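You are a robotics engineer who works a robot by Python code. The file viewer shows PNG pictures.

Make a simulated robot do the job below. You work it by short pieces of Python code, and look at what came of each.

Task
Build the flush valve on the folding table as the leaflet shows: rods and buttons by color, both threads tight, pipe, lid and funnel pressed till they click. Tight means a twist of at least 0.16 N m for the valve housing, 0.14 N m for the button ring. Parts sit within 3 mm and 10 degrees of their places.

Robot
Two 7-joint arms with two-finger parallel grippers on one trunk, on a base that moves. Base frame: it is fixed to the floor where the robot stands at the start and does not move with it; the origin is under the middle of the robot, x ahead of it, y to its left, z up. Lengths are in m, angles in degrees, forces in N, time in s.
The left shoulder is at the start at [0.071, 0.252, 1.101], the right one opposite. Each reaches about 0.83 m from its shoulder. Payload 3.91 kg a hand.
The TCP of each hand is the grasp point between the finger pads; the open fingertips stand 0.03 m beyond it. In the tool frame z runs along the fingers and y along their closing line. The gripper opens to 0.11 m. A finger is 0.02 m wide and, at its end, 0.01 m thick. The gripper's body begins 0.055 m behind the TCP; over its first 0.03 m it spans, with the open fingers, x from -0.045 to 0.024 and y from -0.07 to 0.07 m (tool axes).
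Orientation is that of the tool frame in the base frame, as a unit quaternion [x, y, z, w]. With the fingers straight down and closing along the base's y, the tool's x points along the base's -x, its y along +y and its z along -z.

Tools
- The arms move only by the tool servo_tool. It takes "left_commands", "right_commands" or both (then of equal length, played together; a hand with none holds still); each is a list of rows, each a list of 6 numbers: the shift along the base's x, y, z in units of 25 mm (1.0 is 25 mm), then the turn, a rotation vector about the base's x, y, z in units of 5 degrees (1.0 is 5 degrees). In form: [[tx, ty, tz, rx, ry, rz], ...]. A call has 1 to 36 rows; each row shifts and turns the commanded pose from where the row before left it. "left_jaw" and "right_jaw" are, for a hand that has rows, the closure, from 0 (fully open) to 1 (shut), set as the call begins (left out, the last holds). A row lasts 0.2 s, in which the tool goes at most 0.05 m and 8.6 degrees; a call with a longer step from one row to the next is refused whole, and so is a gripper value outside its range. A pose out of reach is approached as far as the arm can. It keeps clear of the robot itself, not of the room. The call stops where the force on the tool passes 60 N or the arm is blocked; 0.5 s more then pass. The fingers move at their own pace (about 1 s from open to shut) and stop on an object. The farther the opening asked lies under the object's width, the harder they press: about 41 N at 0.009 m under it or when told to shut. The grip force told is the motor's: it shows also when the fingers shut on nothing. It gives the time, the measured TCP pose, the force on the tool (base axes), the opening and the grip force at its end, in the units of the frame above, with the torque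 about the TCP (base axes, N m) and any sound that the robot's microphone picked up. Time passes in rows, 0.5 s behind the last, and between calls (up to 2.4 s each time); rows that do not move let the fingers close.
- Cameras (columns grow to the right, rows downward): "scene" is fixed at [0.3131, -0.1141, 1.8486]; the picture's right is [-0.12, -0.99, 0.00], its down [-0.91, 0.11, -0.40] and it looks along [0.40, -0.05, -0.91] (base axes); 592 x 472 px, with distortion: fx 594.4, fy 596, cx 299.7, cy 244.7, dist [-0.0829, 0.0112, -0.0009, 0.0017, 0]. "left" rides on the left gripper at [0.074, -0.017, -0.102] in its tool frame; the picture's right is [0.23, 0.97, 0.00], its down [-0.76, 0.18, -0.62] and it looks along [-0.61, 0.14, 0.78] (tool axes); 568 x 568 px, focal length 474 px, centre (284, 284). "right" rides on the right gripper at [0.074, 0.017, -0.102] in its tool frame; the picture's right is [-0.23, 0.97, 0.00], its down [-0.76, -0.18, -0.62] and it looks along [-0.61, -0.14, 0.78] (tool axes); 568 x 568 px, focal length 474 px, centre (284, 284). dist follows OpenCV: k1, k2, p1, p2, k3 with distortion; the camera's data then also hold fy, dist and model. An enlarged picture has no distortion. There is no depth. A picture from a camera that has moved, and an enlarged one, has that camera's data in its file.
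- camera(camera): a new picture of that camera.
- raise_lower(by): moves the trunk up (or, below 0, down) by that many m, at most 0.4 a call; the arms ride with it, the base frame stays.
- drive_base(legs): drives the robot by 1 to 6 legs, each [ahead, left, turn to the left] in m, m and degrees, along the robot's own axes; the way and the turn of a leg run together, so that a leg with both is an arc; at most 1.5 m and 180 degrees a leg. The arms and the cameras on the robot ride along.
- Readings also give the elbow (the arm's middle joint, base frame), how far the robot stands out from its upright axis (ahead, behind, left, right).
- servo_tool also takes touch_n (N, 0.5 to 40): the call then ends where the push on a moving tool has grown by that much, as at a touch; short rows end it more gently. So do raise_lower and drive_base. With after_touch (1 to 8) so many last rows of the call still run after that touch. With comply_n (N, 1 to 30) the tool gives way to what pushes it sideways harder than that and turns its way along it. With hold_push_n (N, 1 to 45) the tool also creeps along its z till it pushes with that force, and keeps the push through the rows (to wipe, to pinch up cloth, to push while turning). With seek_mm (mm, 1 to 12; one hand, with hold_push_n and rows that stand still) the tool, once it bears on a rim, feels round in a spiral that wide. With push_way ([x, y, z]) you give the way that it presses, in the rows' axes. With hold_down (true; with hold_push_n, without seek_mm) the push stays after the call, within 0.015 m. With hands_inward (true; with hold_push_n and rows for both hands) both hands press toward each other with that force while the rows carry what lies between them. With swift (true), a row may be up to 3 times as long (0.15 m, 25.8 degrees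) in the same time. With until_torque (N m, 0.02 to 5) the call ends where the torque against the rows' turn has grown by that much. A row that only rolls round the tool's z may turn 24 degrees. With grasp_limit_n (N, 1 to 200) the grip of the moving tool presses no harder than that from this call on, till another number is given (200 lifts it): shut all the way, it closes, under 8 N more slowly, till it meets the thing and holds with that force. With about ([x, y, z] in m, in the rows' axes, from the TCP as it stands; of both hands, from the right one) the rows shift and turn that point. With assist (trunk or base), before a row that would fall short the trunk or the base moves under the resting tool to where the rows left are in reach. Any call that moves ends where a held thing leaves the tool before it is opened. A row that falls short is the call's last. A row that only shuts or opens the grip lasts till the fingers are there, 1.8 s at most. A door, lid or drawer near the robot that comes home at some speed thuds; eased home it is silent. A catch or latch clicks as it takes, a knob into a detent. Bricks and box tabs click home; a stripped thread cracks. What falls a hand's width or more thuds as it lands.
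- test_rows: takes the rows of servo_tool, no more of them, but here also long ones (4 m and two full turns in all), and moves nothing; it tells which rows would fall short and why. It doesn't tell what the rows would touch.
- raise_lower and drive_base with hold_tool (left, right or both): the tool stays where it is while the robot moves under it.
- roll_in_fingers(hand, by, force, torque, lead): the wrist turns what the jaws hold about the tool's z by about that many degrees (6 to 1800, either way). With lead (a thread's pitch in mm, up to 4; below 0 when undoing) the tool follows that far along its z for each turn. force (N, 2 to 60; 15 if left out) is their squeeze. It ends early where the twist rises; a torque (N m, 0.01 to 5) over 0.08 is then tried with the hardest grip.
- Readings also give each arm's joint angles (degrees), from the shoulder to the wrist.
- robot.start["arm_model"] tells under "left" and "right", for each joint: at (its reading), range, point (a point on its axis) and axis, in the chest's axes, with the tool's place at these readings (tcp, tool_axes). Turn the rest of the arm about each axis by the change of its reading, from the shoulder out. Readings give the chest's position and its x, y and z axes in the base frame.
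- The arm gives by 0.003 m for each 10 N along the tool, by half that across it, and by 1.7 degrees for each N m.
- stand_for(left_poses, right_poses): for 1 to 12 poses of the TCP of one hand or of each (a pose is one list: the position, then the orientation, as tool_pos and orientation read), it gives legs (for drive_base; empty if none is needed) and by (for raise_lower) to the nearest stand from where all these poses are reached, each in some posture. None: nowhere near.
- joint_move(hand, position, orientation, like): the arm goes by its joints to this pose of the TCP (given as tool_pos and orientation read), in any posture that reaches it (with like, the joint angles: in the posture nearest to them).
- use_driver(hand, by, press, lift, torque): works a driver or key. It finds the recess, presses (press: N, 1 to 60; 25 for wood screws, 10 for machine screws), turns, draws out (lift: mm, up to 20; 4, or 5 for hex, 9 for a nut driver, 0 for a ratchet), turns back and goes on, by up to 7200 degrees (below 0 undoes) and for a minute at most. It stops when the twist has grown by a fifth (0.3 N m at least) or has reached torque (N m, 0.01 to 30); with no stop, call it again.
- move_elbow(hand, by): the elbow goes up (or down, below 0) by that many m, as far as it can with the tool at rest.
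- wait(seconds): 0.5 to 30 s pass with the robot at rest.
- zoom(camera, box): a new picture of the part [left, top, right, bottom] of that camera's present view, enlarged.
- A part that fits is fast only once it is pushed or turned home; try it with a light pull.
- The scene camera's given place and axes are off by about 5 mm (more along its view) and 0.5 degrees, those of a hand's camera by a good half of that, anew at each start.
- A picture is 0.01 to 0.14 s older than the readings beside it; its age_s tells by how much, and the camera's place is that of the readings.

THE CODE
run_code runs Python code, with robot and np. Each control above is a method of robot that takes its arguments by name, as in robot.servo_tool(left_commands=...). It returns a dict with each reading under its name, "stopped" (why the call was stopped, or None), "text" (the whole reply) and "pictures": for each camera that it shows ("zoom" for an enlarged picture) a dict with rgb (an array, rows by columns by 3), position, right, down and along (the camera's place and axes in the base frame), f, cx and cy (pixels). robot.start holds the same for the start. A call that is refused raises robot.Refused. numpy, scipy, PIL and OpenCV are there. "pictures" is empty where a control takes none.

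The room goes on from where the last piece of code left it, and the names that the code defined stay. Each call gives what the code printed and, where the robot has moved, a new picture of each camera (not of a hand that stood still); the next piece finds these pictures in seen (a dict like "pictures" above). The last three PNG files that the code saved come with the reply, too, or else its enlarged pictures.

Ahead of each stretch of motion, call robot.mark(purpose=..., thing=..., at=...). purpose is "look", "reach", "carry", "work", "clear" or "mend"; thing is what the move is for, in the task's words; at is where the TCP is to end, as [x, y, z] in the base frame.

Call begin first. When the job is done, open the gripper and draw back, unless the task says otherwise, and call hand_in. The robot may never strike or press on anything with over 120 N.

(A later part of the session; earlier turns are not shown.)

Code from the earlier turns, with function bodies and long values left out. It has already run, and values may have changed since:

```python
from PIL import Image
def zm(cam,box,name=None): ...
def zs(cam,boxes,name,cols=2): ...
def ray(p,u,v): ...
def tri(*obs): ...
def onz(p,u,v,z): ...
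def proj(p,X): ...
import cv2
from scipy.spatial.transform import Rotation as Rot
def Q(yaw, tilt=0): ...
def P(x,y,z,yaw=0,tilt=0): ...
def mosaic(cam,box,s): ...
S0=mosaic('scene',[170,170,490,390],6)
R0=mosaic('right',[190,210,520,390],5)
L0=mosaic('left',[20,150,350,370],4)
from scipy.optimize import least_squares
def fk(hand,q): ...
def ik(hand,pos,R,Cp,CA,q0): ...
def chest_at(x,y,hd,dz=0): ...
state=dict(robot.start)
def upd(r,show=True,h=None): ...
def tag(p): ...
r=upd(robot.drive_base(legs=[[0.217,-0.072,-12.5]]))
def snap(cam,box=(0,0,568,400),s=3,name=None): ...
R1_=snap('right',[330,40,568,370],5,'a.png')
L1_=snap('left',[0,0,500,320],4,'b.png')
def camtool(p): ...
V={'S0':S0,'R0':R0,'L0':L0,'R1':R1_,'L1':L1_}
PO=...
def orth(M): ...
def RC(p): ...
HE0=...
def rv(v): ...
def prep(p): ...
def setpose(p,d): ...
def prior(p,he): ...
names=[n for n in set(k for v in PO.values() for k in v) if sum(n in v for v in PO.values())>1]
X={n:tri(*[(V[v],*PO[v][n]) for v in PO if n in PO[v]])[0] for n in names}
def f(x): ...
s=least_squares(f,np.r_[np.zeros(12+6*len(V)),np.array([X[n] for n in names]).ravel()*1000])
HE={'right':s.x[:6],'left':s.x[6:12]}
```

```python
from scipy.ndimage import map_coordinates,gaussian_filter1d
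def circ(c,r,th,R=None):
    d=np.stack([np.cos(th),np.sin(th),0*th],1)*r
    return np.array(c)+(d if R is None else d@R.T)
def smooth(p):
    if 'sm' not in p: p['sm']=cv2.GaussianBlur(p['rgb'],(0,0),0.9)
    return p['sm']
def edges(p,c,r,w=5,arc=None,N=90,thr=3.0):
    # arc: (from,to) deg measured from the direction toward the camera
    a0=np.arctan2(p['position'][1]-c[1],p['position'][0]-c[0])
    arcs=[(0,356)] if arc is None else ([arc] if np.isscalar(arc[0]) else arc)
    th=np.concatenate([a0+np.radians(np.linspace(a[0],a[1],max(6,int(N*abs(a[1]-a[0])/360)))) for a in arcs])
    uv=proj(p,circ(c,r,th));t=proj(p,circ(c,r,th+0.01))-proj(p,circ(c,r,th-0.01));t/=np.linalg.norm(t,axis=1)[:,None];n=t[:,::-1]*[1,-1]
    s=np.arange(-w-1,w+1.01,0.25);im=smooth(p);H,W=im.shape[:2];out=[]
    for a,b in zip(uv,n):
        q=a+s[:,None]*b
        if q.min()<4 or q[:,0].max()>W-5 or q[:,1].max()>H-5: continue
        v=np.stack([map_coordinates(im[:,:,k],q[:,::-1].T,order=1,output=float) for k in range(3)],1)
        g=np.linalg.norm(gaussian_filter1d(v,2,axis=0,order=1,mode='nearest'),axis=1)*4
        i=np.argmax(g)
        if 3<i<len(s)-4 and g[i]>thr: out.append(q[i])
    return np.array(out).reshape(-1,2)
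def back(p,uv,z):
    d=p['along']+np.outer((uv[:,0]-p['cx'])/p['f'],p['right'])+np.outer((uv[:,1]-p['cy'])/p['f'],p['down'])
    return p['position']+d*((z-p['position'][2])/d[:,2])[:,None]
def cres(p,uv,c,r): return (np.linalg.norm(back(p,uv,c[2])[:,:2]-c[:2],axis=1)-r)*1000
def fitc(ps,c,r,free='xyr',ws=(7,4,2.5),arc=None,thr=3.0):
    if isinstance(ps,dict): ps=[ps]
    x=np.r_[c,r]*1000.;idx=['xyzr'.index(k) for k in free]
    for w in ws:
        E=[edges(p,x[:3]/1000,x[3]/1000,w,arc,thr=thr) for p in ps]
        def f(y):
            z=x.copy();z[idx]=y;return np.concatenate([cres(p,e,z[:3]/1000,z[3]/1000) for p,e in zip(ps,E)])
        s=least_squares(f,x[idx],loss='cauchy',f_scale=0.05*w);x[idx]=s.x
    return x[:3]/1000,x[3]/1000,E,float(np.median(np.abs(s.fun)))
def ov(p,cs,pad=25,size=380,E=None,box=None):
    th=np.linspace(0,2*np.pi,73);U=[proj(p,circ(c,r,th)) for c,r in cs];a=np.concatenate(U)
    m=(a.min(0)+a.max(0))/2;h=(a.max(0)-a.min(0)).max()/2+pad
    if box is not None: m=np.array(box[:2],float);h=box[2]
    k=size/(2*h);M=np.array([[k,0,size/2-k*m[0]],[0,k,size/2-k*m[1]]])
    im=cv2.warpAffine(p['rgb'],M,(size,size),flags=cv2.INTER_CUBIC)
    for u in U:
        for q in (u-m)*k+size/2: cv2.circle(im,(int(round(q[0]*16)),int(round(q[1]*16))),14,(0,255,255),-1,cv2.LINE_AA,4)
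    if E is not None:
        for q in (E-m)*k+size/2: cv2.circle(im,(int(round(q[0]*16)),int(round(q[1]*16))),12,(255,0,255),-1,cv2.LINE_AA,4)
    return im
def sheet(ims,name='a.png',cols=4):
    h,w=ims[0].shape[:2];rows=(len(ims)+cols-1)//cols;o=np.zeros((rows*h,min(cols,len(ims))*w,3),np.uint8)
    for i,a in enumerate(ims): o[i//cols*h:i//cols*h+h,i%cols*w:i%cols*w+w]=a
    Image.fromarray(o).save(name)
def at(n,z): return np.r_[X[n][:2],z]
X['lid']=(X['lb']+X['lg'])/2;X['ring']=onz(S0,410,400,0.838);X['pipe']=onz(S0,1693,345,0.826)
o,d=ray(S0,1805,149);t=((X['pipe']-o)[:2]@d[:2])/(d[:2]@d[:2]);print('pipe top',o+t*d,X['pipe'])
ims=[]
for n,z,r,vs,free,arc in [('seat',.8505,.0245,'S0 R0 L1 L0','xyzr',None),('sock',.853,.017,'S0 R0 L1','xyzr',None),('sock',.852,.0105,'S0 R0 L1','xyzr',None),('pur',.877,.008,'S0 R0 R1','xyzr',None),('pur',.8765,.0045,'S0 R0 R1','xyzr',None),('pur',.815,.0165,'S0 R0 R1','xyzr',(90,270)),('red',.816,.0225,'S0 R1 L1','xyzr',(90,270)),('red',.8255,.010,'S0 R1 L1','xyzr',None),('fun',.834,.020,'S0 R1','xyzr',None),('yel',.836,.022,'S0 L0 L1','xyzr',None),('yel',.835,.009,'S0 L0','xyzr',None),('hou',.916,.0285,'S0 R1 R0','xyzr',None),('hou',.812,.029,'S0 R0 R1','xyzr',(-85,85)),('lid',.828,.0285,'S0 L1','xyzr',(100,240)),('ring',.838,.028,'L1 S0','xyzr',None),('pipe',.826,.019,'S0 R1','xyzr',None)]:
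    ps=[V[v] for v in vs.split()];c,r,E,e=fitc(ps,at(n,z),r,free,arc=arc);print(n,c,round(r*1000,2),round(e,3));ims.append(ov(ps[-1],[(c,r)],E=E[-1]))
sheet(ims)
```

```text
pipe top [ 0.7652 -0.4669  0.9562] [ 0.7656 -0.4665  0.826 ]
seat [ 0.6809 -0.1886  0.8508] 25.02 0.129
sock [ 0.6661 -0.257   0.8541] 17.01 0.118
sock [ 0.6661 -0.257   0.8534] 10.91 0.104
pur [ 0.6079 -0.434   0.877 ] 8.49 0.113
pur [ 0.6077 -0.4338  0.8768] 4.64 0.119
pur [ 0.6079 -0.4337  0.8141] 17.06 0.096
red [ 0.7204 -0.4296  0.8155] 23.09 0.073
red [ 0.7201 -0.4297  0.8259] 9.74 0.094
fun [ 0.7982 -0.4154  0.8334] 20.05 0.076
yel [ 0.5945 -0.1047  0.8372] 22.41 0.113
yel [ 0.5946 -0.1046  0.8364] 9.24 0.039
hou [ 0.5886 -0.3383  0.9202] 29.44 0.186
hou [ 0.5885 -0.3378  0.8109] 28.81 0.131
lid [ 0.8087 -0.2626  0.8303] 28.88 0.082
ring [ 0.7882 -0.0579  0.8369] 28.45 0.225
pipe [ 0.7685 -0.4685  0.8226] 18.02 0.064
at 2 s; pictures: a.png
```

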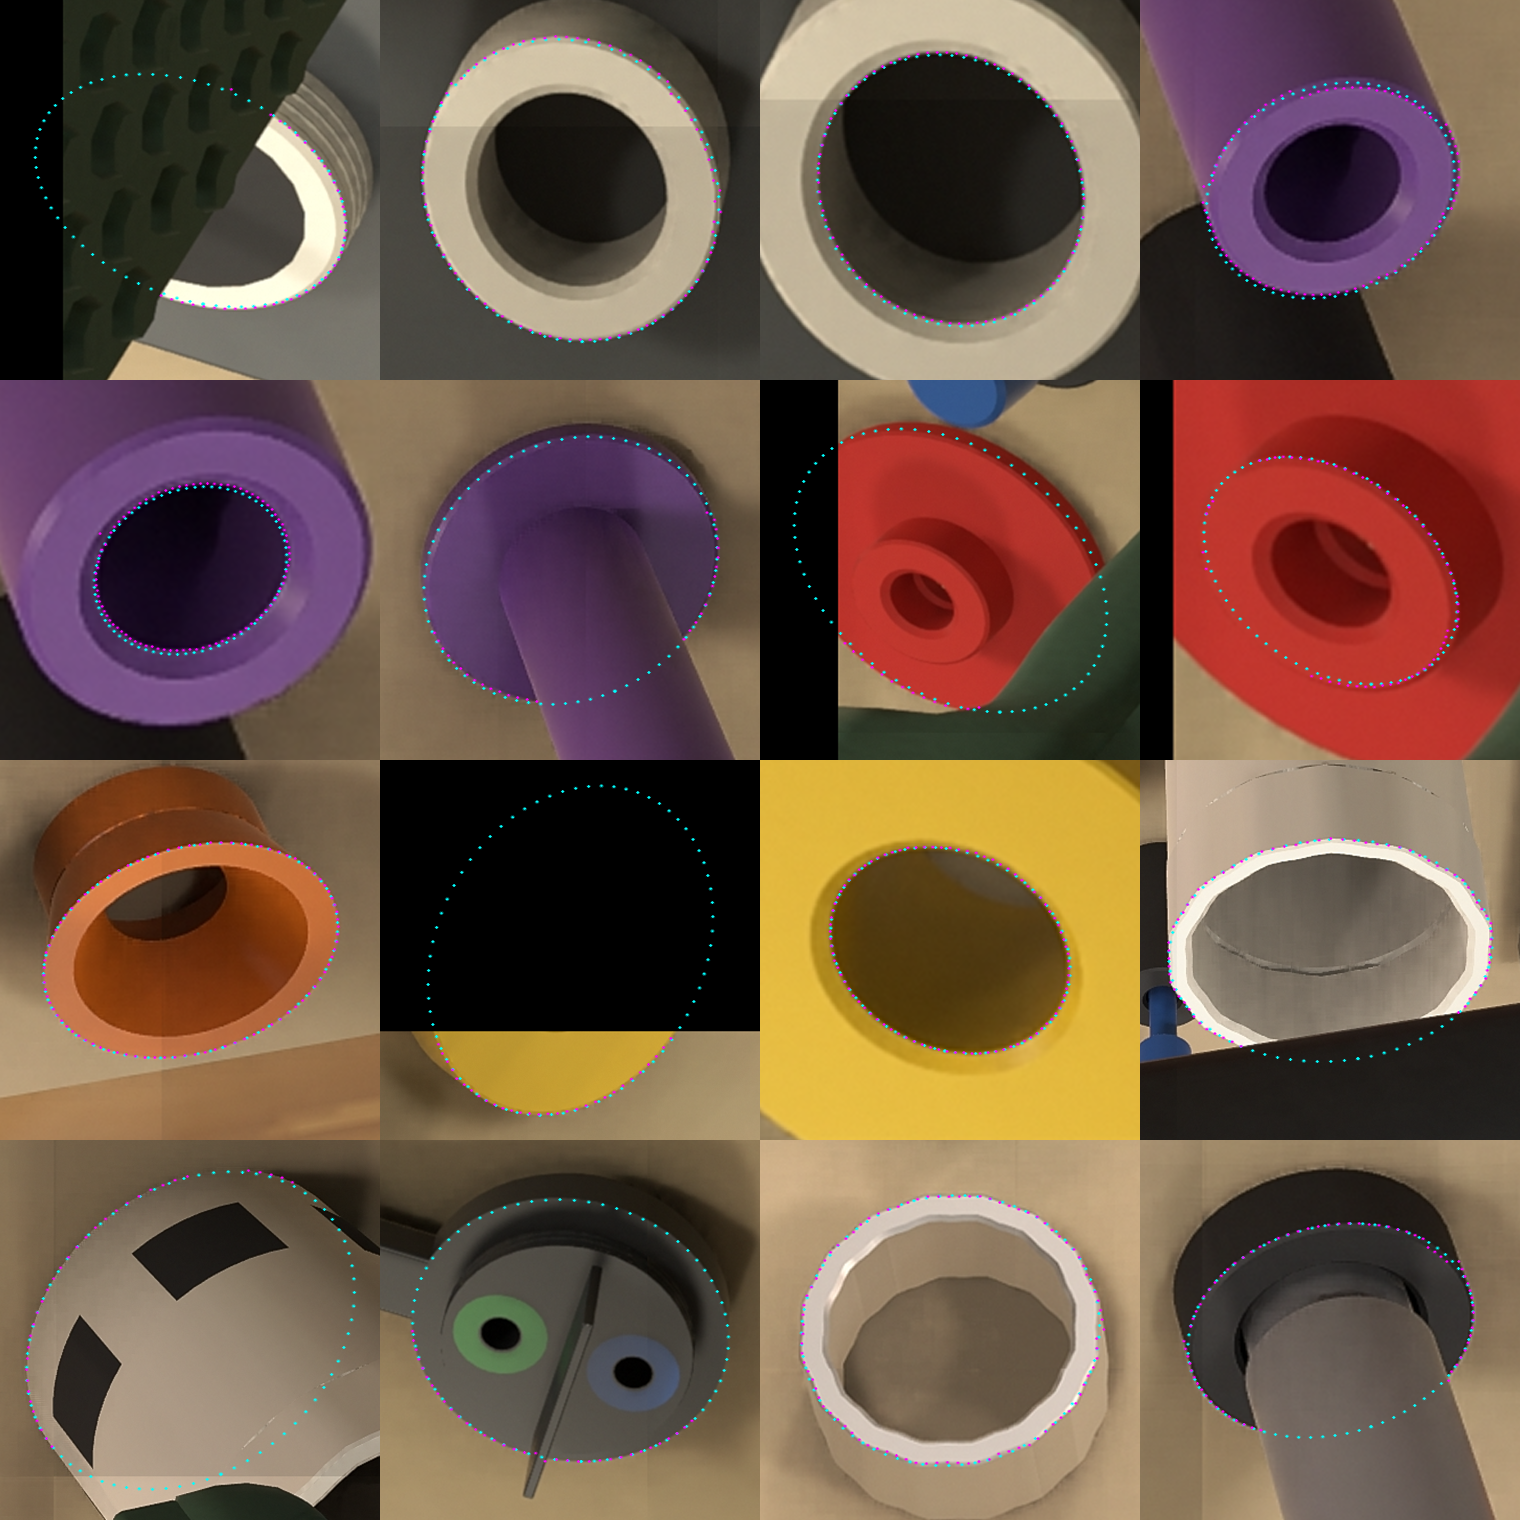

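```python
X['red']=np.array([.7203,-.4296,.826]);X['hou']=np.array([.5885,-.338,.921]);X['pipe']=np.array([.7675,-.468,.954]);X['ring']=np.array([.7882,-.0579,.837]);X['fun']=np.array([.798,-.4153,.8335]);X['pur']=np.array([.6078,-.4338,.878])
def cur(h): return np.array(state[h+'_tool_pos']),Rot.from_quat(state[h+'_orientation'])
def curve(p0,R0,wps,rad=0.04):
    Ps=[np.array(p0,float)]+[np.array(w[0],float) for w in wps];Rs=[R0]
    for w in wps: Rs.append(w[1] if w[1] is not None else Rs[-1])
    def lin(u):
        i=min(int(u),len(Ps)-2);t=u-i
        return Ps[i]+(Ps[i+1]-Ps[i])*t,Rot.from_rotvec((Rs[i+1]*Rs[i].inv()).as_rotvec()*t)*Rs[i]
    L=[max(1e-6,np.linalg.norm(Ps[i+1]-Ps[i])) for i in range(len(Ps)-1)];out=[];u0=0
    for i in range(1,len(Ps)):
        if i<len(Ps)-1:
            a=min(.48,rad/L[i-1]);b=min(.48,rad/L[i])
            out+=[lin(u) for u in np.linspace(u0,i-a,40,endpoint=False)]
            A,B=lin(i-a)[0],lin(i+b)[0]
            out+=[((1-t)**2*A+2*t*(1-t)*Ps[i]+t*t*B,lin(i-a*(1-t)**2+b*t*t)[1]) for t in np.linspace(0,1,30,endpoint=False)];u0=i+b
        else: out+=[lin(u) for u in np.linspace(u0,i,41)]
    return out
def plan(h,wps,v=0.036,w=6.5,n=None,rad=0.04,start=None):
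    p0,R0=start or cur(h);C=curve(p0,R0,wps,rad)
    ds=[max(np.linalg.norm(b[0]-a[0])/v,np.degrees((b[1]*a[1].inv()).magnitude())/w,1e-9) for a,b in zip(C,C[1:])];S=np.r_[0,np.cumsum(ds)]
    if n is None: n=min(36,int(np.ceil(S[-1]))+2)
    k=np.arange(n);sp=np.minimum(1,np.minimum((k+.7)/2.2,(n-k-.4)/2.8));t=np.r_[0,np.cumsum(sp)]/sp.sum()*S[-1]
    G=[]
    for x in t:
        i=min(np.searchsorted(S,x,'right')-1,len(C)-2);u=(x-S[i])/(S[i+1]-S[i]);a,b=C[i],C[i+1]
        G.append((a[0]+(b[0]-a[0])*u,Rot.from_rotvec((b[1]*a[1].inv()).as_rotvec()*u)*a[1]))
    return [list(map(float,np.r_[(b[0]-a[0])/.025,np.degrees((b[1]*a[1].inv()).as_rotvec())/5])) for a,b in zip(G,G[1:])]
ZERO=[0.]*6
def jaw(wd): return float(1-wd/0.11)
def brief(r,hs):
    upd(r,False)
    skip=('left_','right_','trunk','robot x','stands','chest','clock')
    print('t',r['clock'],'stopped:',r['stopped'],'|',' / '.join(l for l in r['text'].split('\n') if not l.startswith(skip)))
    for h in hs:
        R=Rot.from_quat(r[h+'_orientation']);e=(R*Rot.from_quat([0,1,0,0]).inv()).as_euler('ZYX',degrees=True)*[1,-1,1]
        print(' ',h,r[h+'_tool_pos'],'ypr',e.round(2),'F',r[h+'_ft_force'],'T',r[h+'_torque'],'w',r[h+'_gripper_width'],'g',r[h+'_grasp_force'],'q',np.round(r[h+'_joint angles']))
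        for k in r:
            if k.startswith(h) and k[len(h)+1:] not in('tool_pos','orientation','ft_force','torque','gripper_width','grasp_force','joint angles','elbow'): print('  ',k,r[k])
    return r
def run(rows,jaws={},**kw):
    n=max(len(v) for v in rows.values())
    a={h+'_commands':v+[ZERO]*(n-len(v)) for h,v in rows.items()};a.update({h+'_jaw':v for h,v in jaws.items()})
    return brief(robot.servo_tool(**a,**kw),list(rows))
def test(rows):
    n=max(len(v) for v in rows.values())
    print(robot.test_rows(**{h+'_commands':v+[ZERO]*(n-len(v)) for h,v in rows.items()})['text'])
def chest(): return np.array(state['chest position']),orth(np.array(state['chest axes']).T)
c,A=chest()
qg,e=ik('right',(0.68,-0.39,1.04),Q(-45,8),c,A,np.array([120,35,-85,94,-91,95,-97.]));print(qg,e)
q0=np.array(state['right_joint angles'])
for t in np.linspace(0,1,11):
    p,R,pts=fk('right',q0+(qg-q0)*t);print((c+A@p).round(3),(A@R)[:,2].round(2),(c+A@pts[3]).round(2))
rowsL=plan('left',[((0.68,0.07,1.02),Q(-12.5))]);test({'left':rowsL});print(len(rowsL))
test({'right':plan('right',[((0.68,-0.39,1.04),Q(-45,8)),((0.68,-0.19,0.98),Q(-45,8))])})
```

```text
[130.1257  36.6851 -81.5071 100.9104 -87.0886 103.7322 -83.5335] 6.321457641407134e-05
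[ 0.436 -0.47   1.155] [-0.  0. -1.] [ 0.19 -0.65  1.27]
[ 0.439 -0.513  1.148] [ 0.08  0.1  -0.99] [ 0.17 -0.66  1.23]
[ 0.446 -0.545  1.13 ] [ 0.14  0.2  -0.97] [ 0.16 -0.68  1.18]
[ 0.462 -0.564  1.105] [ 0.17  0.29 -0.94] [ 0.17 -0.69  1.13]
[ 0.488 -0.567  1.078] [ 0.18  0.37 -0.91] [ 0.19 -0.69  1.09]
[ 0.522 -0.553  1.055] [ 0.16  0.42 -0.89] [ 0.23 -0.69  1.07]
[ 0.56  -0.526  1.039] [ 0.12  0.42 -0.9 ] [ 0.28 -0.69  1.05]
[ 0.597 -0.49   1.03 ] [ 0.08  0.38 -0.92] [ 0.34 -0.67  1.06]
[ 0.629 -0.451  1.028] [ 0.05  0.28 -0.96] [ 0.39 -0.65  1.08]
[ 0.657 -0.416  1.031] [ 0.06  0.11 -0.99] [ 0.43 -0.63  1.11]
[ 0.68 -0.39  1.04] [ 0.1  -0.1  -0.99] [ 0.46 -0.59  1.16]
every row is in reach
11
right hand would fall short: row 10, 11, 12, 13, 14, 15, 16 (row 10: joint 2 at its end (1 is at the shoulder); short by 0.01 m and 0.0 degrees; the last pose is in reach with the trunk moved by 0.1 m; with assist the robot looks for a place from which the rows are in reach)
at 2 s; pictures: scene
```

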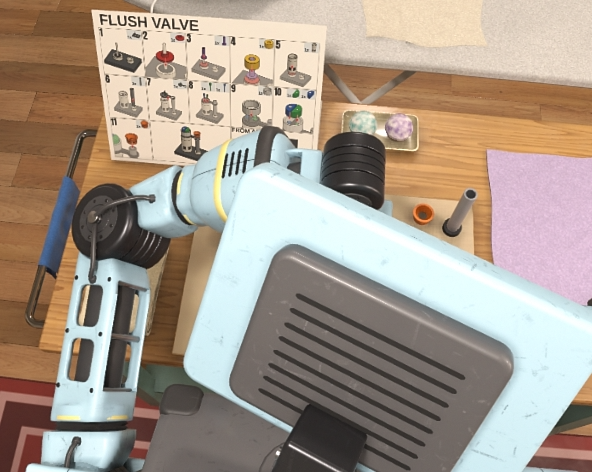

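```python
robot.mark(purpose='clear',thing='valve base',at=[0.66,0.04,1.02])
run({'left':plan('left',[((0.66,0.04,1.02),Q(-12.5))])})
robot.mark(purpose='reach',thing='red seal disc',at=[0.717,-0.427,0.849])
r=brief(robot.joint_move(hand='right',position=[0.68,-0.39,1.04],orientation=[float(v) for v in Q(-45,8).as_quat()],like=[float(v) for v in qg]),['right'])
```

```text
t 3.8 stopped: None | left joints allow a turn about the tool's z of: [60.0, -280.0]
  left [0.6586, 0.0407, 1.0233] ypr [-12.63  -0.     0.  ] F [0.2, -0.1, -0.1] T [-0.03, 0.02, -0.01] w 0.11 g 0.0 q [ 129.   55.  -80.  124.  -75.  102. -109.]
   left joints allow a turn about the tool's z of [60.0, -280.0]
t 8.5 stopped: None | 
  right [0.6786, -0.3902, 1.0396] ypr [-44.91   8.18   0.03] F [-0.8, -0.7, 0.4] T [0.02, 0.0, 0.01] w 0.1102 g 0.1 q [129.  37. -80. 101. -88. 105. -84.]
at 8 s; pictures: scene, right, left
```

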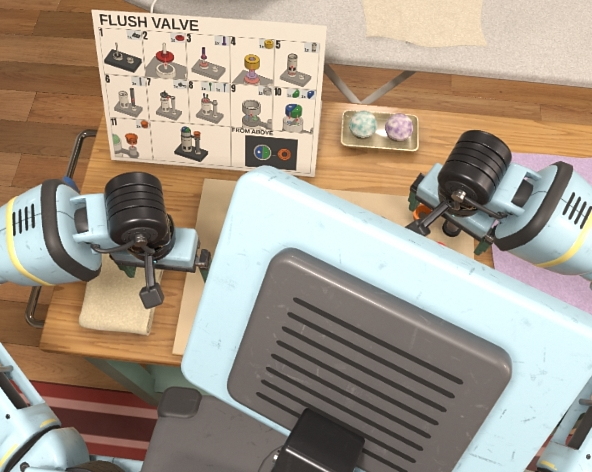

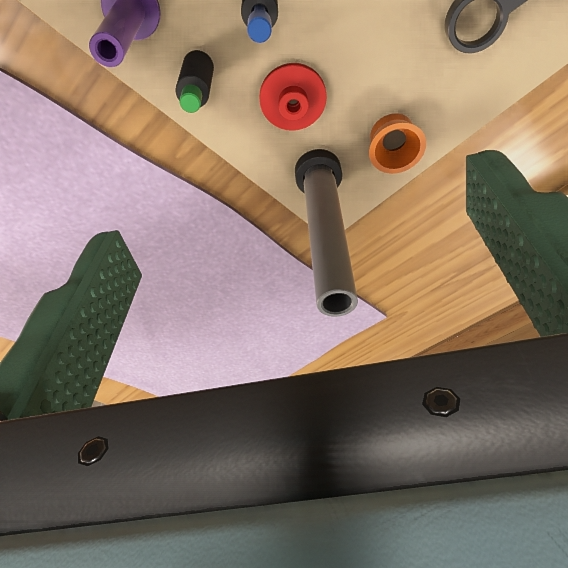

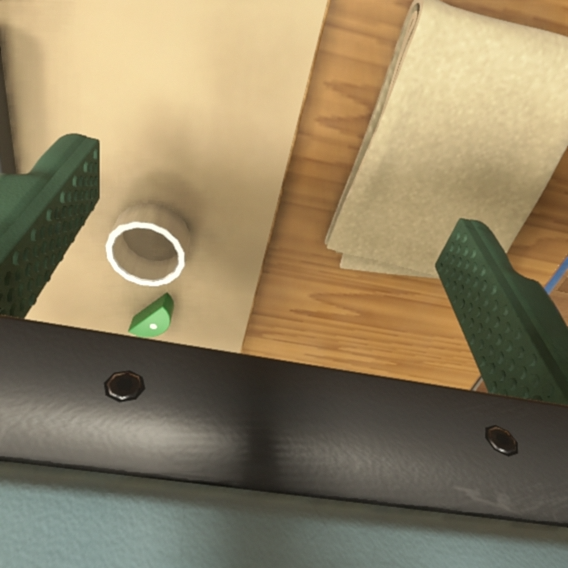

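```python
def init_pose(p):
    prep(p)
    def f(d): setpose(p,d);return prior(p,HE)
    s=least_squares(f,np.zeros(6));setpose(p,s.x);return p
def toolpose(p):
    t0,M0=HE0[p['cam']];h=HE[p['cam']];R=np.stack([p['right'],p['down'],p['along']],1)
    Rt=R@(rv(h[3:])@M0).T;return p['position']-Rt@(t0+h[:3]/1000),Rt
V['R2']=init_pose(snap('right',[70,0,568,340],4));V['L2']=init_pose(snap('left',[0,120,500,350],4))
# landmarks: name -> [x,y,z,r], arc
LM={};ARC={};EO={k:{} for k in V}
def addlm(n,c,r,vs,arc=None,free='xyzr',ws=(7,4,2.5)):
    vs=vs.split();c,r,E,e=fitc([V[v] for v in vs],c,r,free,arc=arc,ws=ws);LM[n]=np.r_[c,r];ARC[n]=arc
    for v in vs: obs(v,n,ws=(3,2))
    print(n,LM[n],round(e,3))
def obs(v,n,ws=(16,8,4,2.5),arc=None):
    p=V[v];c,r,E,e=fitc(p,LM[n][:3],LM[n][3],'xy',ws=ws,arc=arc or ARC[n]);c,r,E,e=fitc(p,c,r,'xyr',ws=(2.5,),arc=arc or ARC[n])
    E=E[0];E=E[np.abs(cres(p,E,c,r))<max(3*e,0.05)];EO.setdefault(v,{})[n]=E
    return ov(p,[(LM[n][:3],LM[n][3])],E=E)
addlm('seat',at('seat',.8508),.025,'S0 R0 L1');addlm('sock',at('sock',.8541),.017,'S0 R0 L1');addlm('socki',at('sock',.8534),.0109,'S0 L1')
addlm('puri',at('pur',.8768),.00465,'S0 R1');addlm('red',at('red',.8155),.023,'S0 R1',(70,290));addlm('fun',at('fun',.8334),.020,'S0 R1')
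addlm('yel',at('yel',.8372),.0224,'S0 L0');addlm('yeli',at('yel',.8364),.00924,'S0 L0');addlm('houb',at('hou',.811),.029,'S0 R0 R1',(-80,80))
addlm('lb',at('lb',.835),.008,'S0 L1');addlm('lg',at('lg',.835),.008,'S0 L1');addlm('lr',at('lr',.8303),.017,'S0 L1',(80,280))
addlm('bdot',X['bdot'],.005,'S0 R0');addlm('gdot',X['gdot'],.003,'S0 L1');addlm('ring',X['ring'],.0285,'S0',free='xyr')
addlm('brod',X['brod']-[0,0,.0007],.006,'S0 R1 L1',(80,280));addlm('grod',X['grod']-[0,0,.0007],.006,'S0 R0 R1',(80,280))
ims=[obs('R2',n) for n in('puri','red','fun','brod','grod','lr')]+[obs('L2',n) for n in('ring','gdot')]
for v in('R2','L2'):
    p=V[v];tp,Rt=toolpose(p)
    for sy in(-1,1): ims.append(ov(p,[(tp+Rt@[sx*.01,sy*.055,z],1e-4) for sx in(-1,1) for z in(.03,.02)],pad=60))
sheet(ims)
print(tri((S0,1805,149),(V['R2'],*( (np.array([336,302])-284)/474*V['R2']['f']+[V['R2']['cx'],V['R2']['cy']]))))
```

```text
seat [ 0.681  -0.1886  0.8507  0.025 ] 0.102
sock [ 0.6661 -0.257   0.8542  0.017 ] 0.123
socki [ 0.6648 -0.2564  0.8574  0.0108] 0.075
puri [ 0.6077 -0.4338  0.8766  0.0046] 0.096
red [ 0.7204 -0.4295  0.8155  0.0231] 0.079
fun [ 0.7982 -0.4154  0.8334  0.02  ] 0.072
yel [ 0.5945 -0.1047  0.8372  0.0224] 0.09
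yeli [ 0.5946 -0.1046  0.8364  0.0092] 0.04
houb [ 0.5886 -0.3378  0.8107  0.0288] 0.128
lb [ 0.8133 -0.2509  0.8356  0.0085] 0.087
lg [ 0.8047 -0.2744  0.836   0.0085] 0.079
lr [ 0.785  -0.3282  0.8302  0.0175] 0.058
bdot [ 0.5682 -0.1783  0.8318  0.0051] 0.057
gdot [ 0.8653 -0.066   0.832   0.0029] 0.067
ring [ 0.7882 -0.058   0.837   0.0284] 0.239
brod [ 0.6687 -0.3855  0.8774  0.0061] 0.07
grod [ 0.6561 -0.4443  0.8641  0.006 ] 0.096
(array([ 0.7666, -0.4695,  0.951 ]), [1.3, 1.3])
at 8 s; pictures: a.png
```

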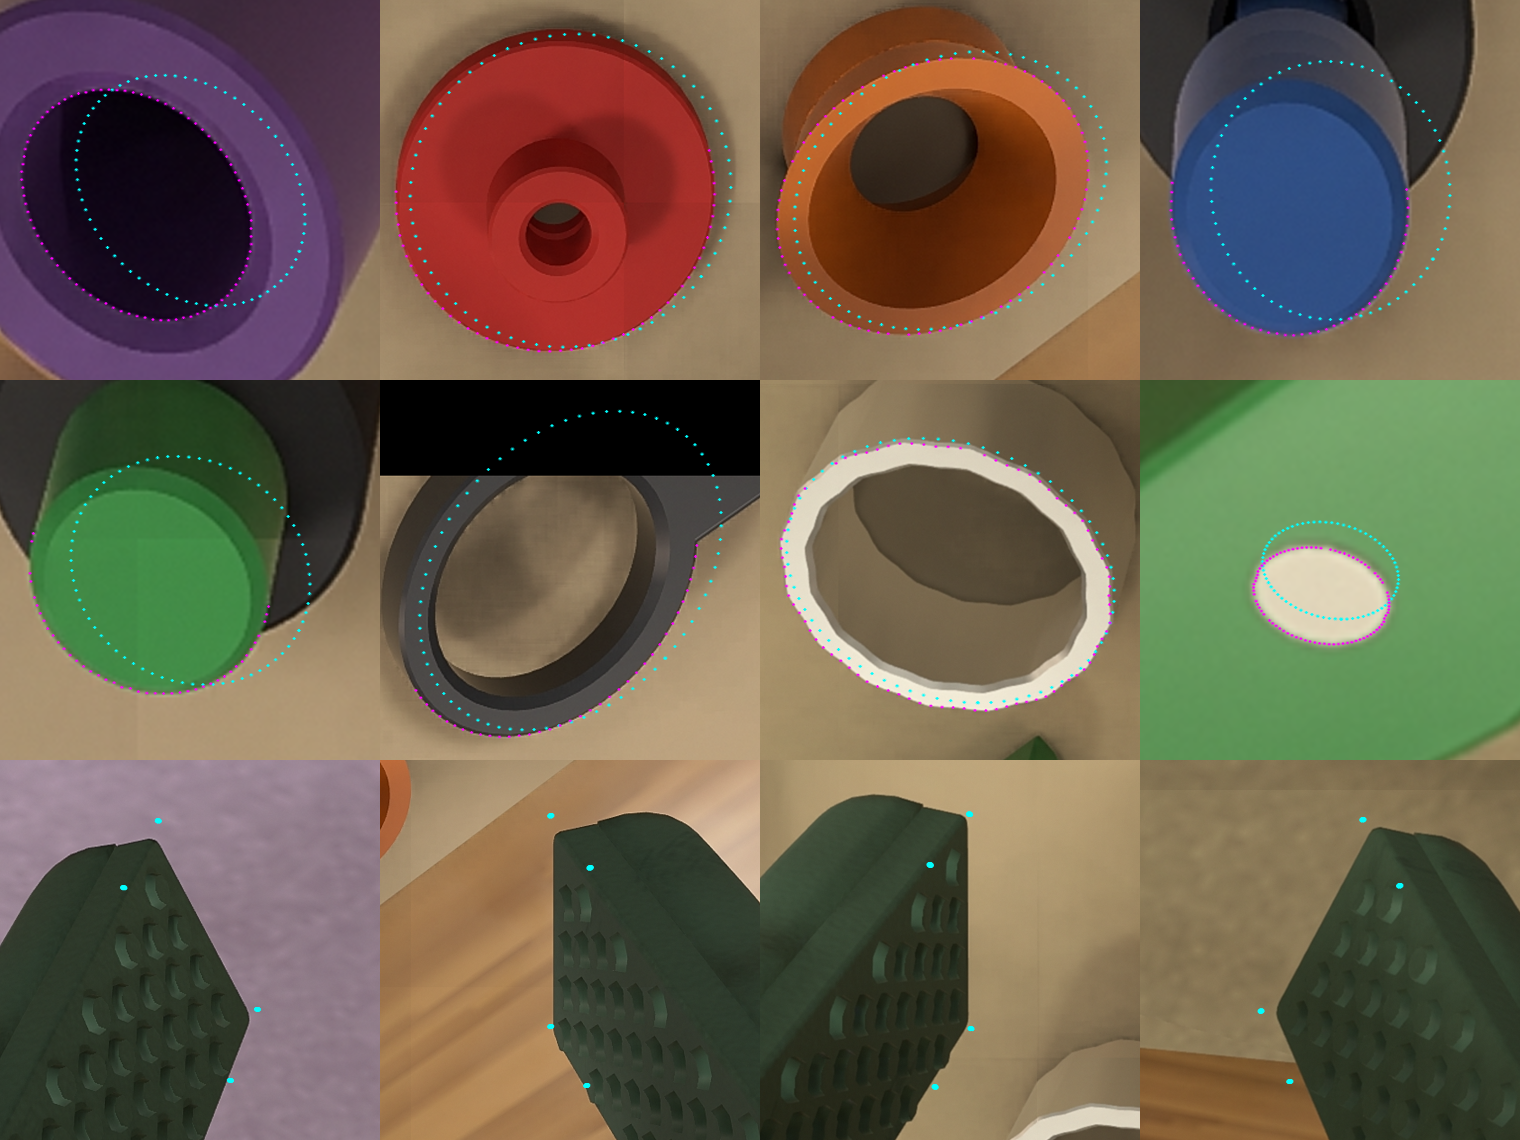

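```python
FO=[]
for v,sy,a,b in[('R2',-1,(156,77),(251,260)),('R2',1,(174,73),(174,272)),('L2',-1,(207,57),(208,265)),('L2',1,(235,66),(135,253))]:
    p=V[v];tp,Rt=toolpose(p);U=np.array([proj(p,tp+Rt@[sx*.01,sy*.055,z]) for sx in(-1,1) for z in(.03,.02)])
    m=(U.min(0)+U.max(0))/2;h=(U.max(0)-U.min(0)).max()/2+61;k=380/(2*h)
    for sx,q in((1,a),(-1,b)):
        uv=(np.array(q)-190)/k+m;FO.append((p['cam'],sx,sy,(uv-[p['cx'],p['cy']])/p['f']))
LM.pop('socki');[e.pop('socki',None) for e in EO.values()]
PT={n:X[n].copy() for n in['pin','w1','w2','w3','w4','w5','w6','w7','w8']}
FG=np.array([9.7,55.,30.])
def BA(it=4,views=None,show=True):
    B={}
    if views is None:
        B.update({('he',h):HE[h].copy() for h in HE});B[('fg',0)]=FG.copy()
        B.update({('lm',n):LM[n]*1000 for n in LM});B.update({('pt',n):PT[n]*1000 for n in PT})
    vs=views or list(V);B.update({('v',v):V[v]['d'].copy() for v in vs})
    def put(k,x):
        if k[0]=='he':HE[k[1]]=x.copy()
        elif k[0]=='fg':FG[:]=x
        elif k[0]=='lm':LM[k[1]]=x/1000
        elif k[0]=='pt':PT[k[1]]=x/1000
        else:setpose(V[k[1]],x)
    T=[]
    for v in vs:
        p=V[v];T.append((lambda p=p:prior(p,HE),[('v',v),('he',p['cam'])],('prior',v),0))
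        for n,E in EO.get(v,{}).items():
            if n in LM and len(E)>5:
                sg=0.03+0.5*np.linalg.norm(LM[n][:3]-p['position'])*1000/p['f']*(3 if n in('ring','hou') else 1)*0.6
                T.append((lambda p=p,E=E,n=n,sg=sg:cres(p,E,LM[n][:3],LM[n][3])/sg/np.sqrt(30),[('v',v),('lm',n)],(v,n),1))
        for n,uv in PO.get(v,{}).items():
            if n in PT:T.append((lambda p=p,n=n,uv=uv:(proj(p,PT[n])-uv)/1.0,[('v',v),('pt',n)],(v,n),1))
    if views is None:
        for h in HE:T.append((lambda h=h:HE[h]/[2,2,2,.3,.3,.3],[('he',h)],('he',h),0))
        T.append((lambda:(FG-[9.8,55,30])/[.5,.15,.7],[('fg',0)],('fg',0),0))
        def ff(h,sx,sy,xy):
            d=(rv(HE[h][3:])@HE0[h][1]).T@(FG*[sx,sy,1]/1000-HE0[h][0]-HE[h][:3]/1000);return (d[:2]/d[2]-xy)/0.0012
        for o in FO:T.append((lambda o=o:ff(*o),[('he',o[0]),('fg',0)],o[:3],0))
    off={};n=0
    for k in B:off[k]=n;n+=len(B[k])
    for _ in range(it):
        H=np.eye(n)*1e-3;g=np.zeros(n)
        for fn,ks,nm,rob in T:
            r0=fn();J=[];I=[];wt=1/(1+r0@r0/9) if rob else 1
            for k in ks:
                if k not in B:continue
                for i in range(len(B[k])):
                    x=B[k].copy();x[i]+=1e-3;put(k,x);J.append((fn()-r0)/1e-3);I.append(off[k]+i)
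                put(k,B[k])
            J=np.array(J);H[np.ix_(I,I)]+=wt*J@J.T;g[I]+=wt*J@r0
        dx=-np.linalg.solve(H,g)
        for k in B:B[k]=B[k]+dx[off[k]:off[k]+len(B[k])];put(k,B[k])
    if show:
        print('worst',sorted([(round(float(fn()@fn()),1),nm) for fn,ks,nm,rob in T],key=lambda t:-t[0])[:8])
        if views is None: print('HE',{h:HE[h].round(2) for h in HE},FG)
        for v in vs[-6:]:
            if V[v]['cam']!='scene':print(v,'tcp-reading mm',((toolpose(V[v])[0]-V[v]['tp'])*1000).round(2),prior(V[v],HE)[3:].round(1))
BA()
for n in LM:print(n,(LM[n]*1000).round(2))
print(PT['pin'])
```

```text
worst [(6.2, ('prior', 'R2')), (5.1, ('prior', 'L0')), (4.6, ('prior', 'R0')), (4.3, ('prior', 'L1')), (3.9, ('S0', 'w3')), (3.9, ('he', 'right')), (3.6, ('he', 'left')), (3.4, ('prior', 'L2'))]
HE {'right': array([ 2.83, -0.7 , -0.39, -0.09,  0.2 ,  0.33]), 'left': array([-2.91,  0.54,  1.86, -0.05,  0.18, -0.12])} [ 9.5861 55.1097 29.8096]
R0 tcp-reading mm [0.33 0.02 0.39] [-0.3  0.2 -0.2 -1.  -0.2 -1.5  0.2 -0.2  0.1]
L0 tcp-reading mm [ 0.32 -0.05  0.44] [-0.3 -0.3  0.4 -0.7  0.2 -1.7  0.3  0.1 -0.3]
R1 tcp-reading mm [-0.32  0.13 -0.08] [ 0.7 -0.  -0.2 -0.2 -0.7  0.7 -0.7 -0.1 -0.5]
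L1 tcp-reading mm [-0.25 -0.46  0.5 ] [ 0.1 -0.9 -0.2  0.6  0.6 -0.7  0.3  0.1 -0.2]
R2 tcp-reading mm [0.91 0.44 0.15] [ 0.1  0.1 -0.3 -0.9  0.1 -0.8  0.3 -0.2  0.6]
L2 tcp-reading mm [-0.35 -0.02 -0.16] [-0.5  0.5 -0.4 -0.5 -0.4 -0.8  0.6  0.8 -0.2]
seat [ 680.25 -189.44  849.05   25.03]
sock [ 665.15 -257.83  852.73   17.03]
puri [ 606.19 -434.27  876.14    4.64]
red [ 718.87 -430.38  814.62   22.99]
fun [ 796.67 -416.39  832.35   20.  ]
yel [ 594.08 -105.46  834.94   22.45]
yeli [ 594.09 -105.36  834.28    9.22]
houb [ 587.29 -338.48  810.71   28.98]
lb [ 812.47 -252.12  833.53    8.47]
lg [ 803.84 -275.63  833.93    8.47]
lr [ 784.27 -329.6   827.61   17.47]
bdot [ 567.27 -179.04  830.43    5.06]
gdot [864.8  -67.21 829.84   2.9 ]
ring [787.32 -59.22 836.14  28.35]
brod [ 667.48 -386.31  876.36    6.02]
grod [ 654.6  -444.87  863.33    6.01]
[ 0.6791 -0.1895  0.9294]
at 8 s; pictures: none, as the robot has not moved
```

```python
def tcp_for(tip,R): return np.array(tip)-R.apply([0,0,0.03])
Rr=Q(-45,8);g=tcp_for([.7189,-.4304,.8178],Rr);print(g)
robot.mark(purpose='reach',thing='red seal disc',at=[float(v) for v in g])
run({'right':plan('right',[(g-Rr.apply([0,0,0.025]),Rr)],v=0.028)},{'right':jaw(0.036)})
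def view(name,cam,box=(0,0,568,400),s=3):
    V[name]=init_pose(snap(cam,box,s));EO[name]={};return V[name]
p=view('R3','right');Image.fromarray(p['rgb']).save('a.png')
```

```text
[ 0.7159 -0.4274  0.8475]
t 10.6 stopped: None | right joints allow a turn about the tool's z of: [270.0, -80.0]
  right [0.7163, -0.4241, 0.874] ypr [-44.9    8.07  -0.01] F [-0.4, -0.4, 1.4] T [0.03, -0.02, 0.02] w 0.0354 g 0.1 q [ 117.   38.  -92.   95. -101.   87.  -90.]
   right joints allow a turn about the tool's z of [270.0, -80.0]
at 11 s; pictures: scene, right, a.png
```

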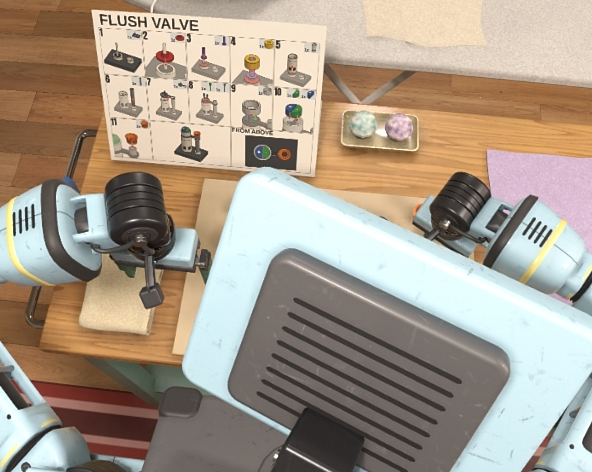

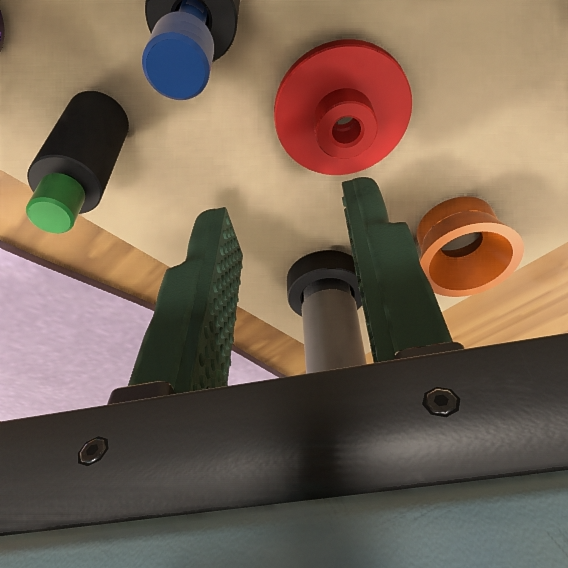

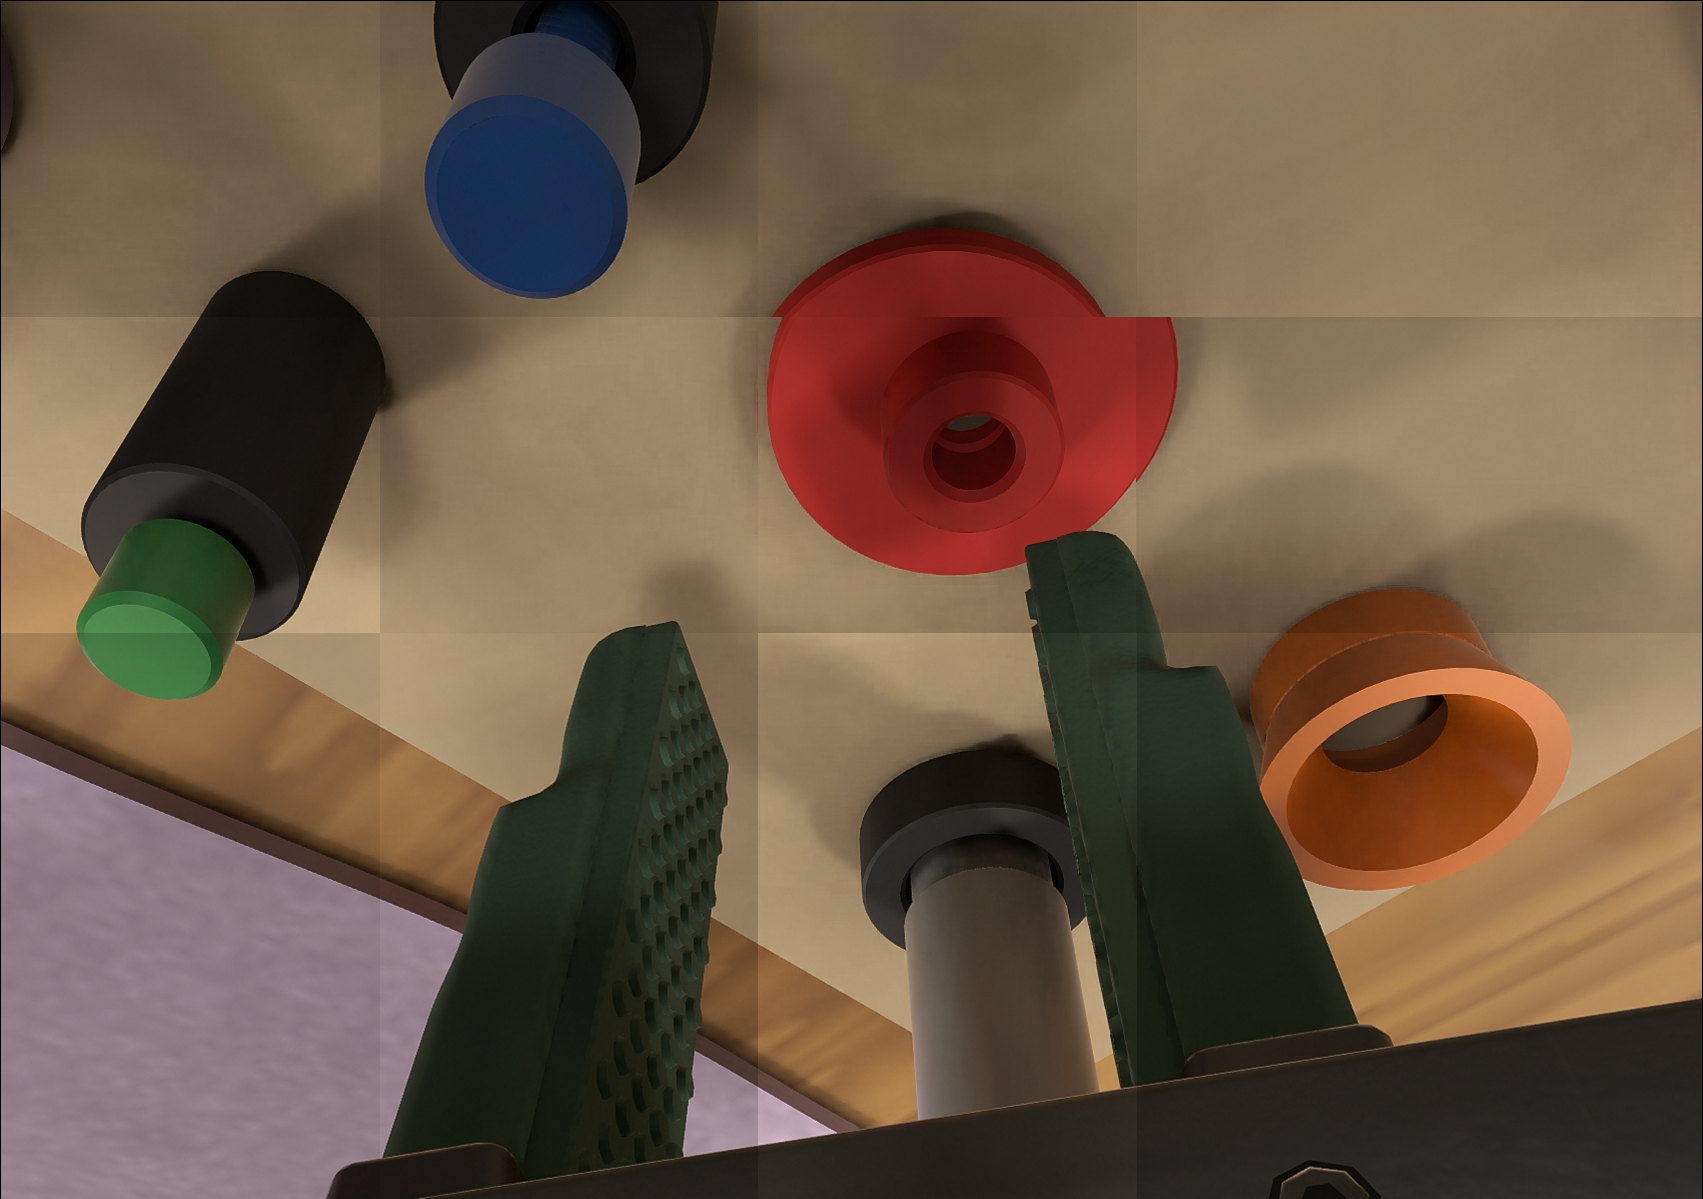

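```python
print(V['R3']['p0'],seen['right']['position'],seen['right']['age_s'])
for i in range(3):
    r=robot.camera(camera='right');print(r['pictures']['right']['position'],list(r.keys()))
Image.fromarray(r['pictures']['right']['rgb']).save('a.png')
print(state['chest position'],state['chest axes'],state['trunk travel left (down, up)'],state['robot x, y, heading'])
r=upd(robot.wait(seconds=0.5))
```

```text
[ 0.6666 -0.3507  0.9656] [ 0.6664 -0.3507  0.9655] 0.031
[ 0.6664 -0.3508  0.9656] ['stopped', 'text', 'taken', 'pictures']
[ 0.6664 -0.3508  0.9656] ['stopped', 'text', 'taken', 'pictures']
[ 0.6664 -0.3508  0.9656] ['stopped', 'text', 'taken', 'pictures']
[0.2631, -0.1099, 1.1064] [[0.8449, -0.1907, -0.4997], [0.2202, 0.9755, 0.0], [0.4875, -0.11, 0.8662]] [-0.365, 0.149] [0.2141, -0.0985, -12.7]
clock: 11.9
left_tool_pos: [0.659, 0.0406, 1.0235]
left_orientation: [0.109, 0.994, 0.001, 0.0]
left_ft_force: [1.1, -0.1, -0.4]
left_mean force: [0.38, 0.26, 0.14]
left_torque: [0.02, -0.04, 0.0]
left_gripper_width: 0.11
left_grasp_force: 0.0
left_joint angles: [130.2, 54.9, -79.7, 123.8, -74.4, 102.0, -108.8]
left_elbow: [0.5986, 0.3349, 1.1409]
right_tool_pos: [0.7162, -0.4241, 0.8741]
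right_orientation: [0.381, 0.922, -0.027, 0.065]
right_ft_force: [-0.7, -0.2, -0.5]
right_mean force: [-0.01, -0.18, 0.07]
right_torque: [0.0, 0.04, 0.0]
right_gripper_width: 0.0354
right_grasp_force: 0.0
right_joint angles: [117.1, 38.1, -91.7, 95.3, -100.7, 86.8, -90.1]
right_elbow: [0.4588, -0.5971, 1.0814]
trunk travel left (down, up): [-0.365, 0.149]
robot x, y, heading: [0.2141, -0.0985, -12.7]
stands out: [0.608, 0.303, 0.575, 0.501]
chest position: [0.2631, -0.1099, 1.1064]
chest axes: [[0.8449, -0.1907, -0.4997], [0.2202, 0.9755, 0.0], [0.4875, -0.11, 0.8662]]
at 12 s; pictures: scene, a.png
```

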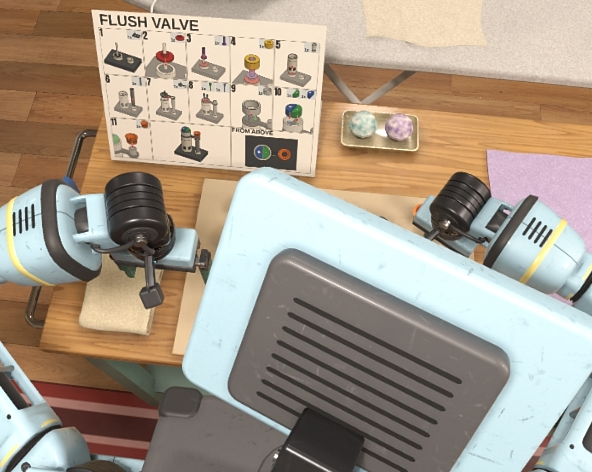

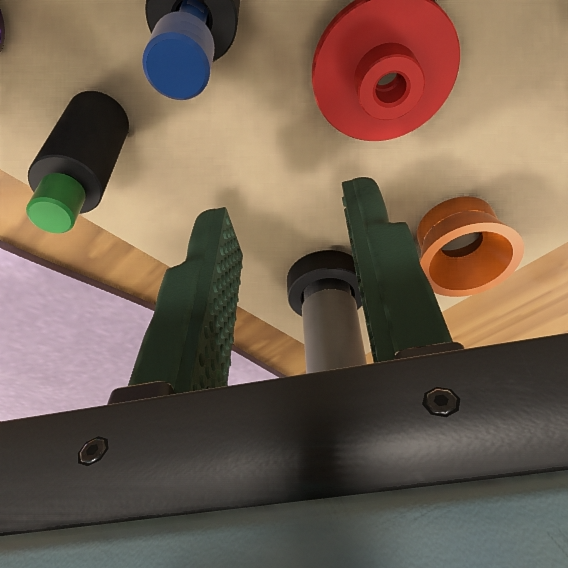

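```python
ims=[robot.camera(camera='right')['pictures']['right']['rgb'] for i in range(2)]
sheet(ims,'b.png')
p=view('R3','right');Image.fromarray(p['rgb']).save('a.png')
```

```text
at 12 s; pictures: b.png, a.png
```

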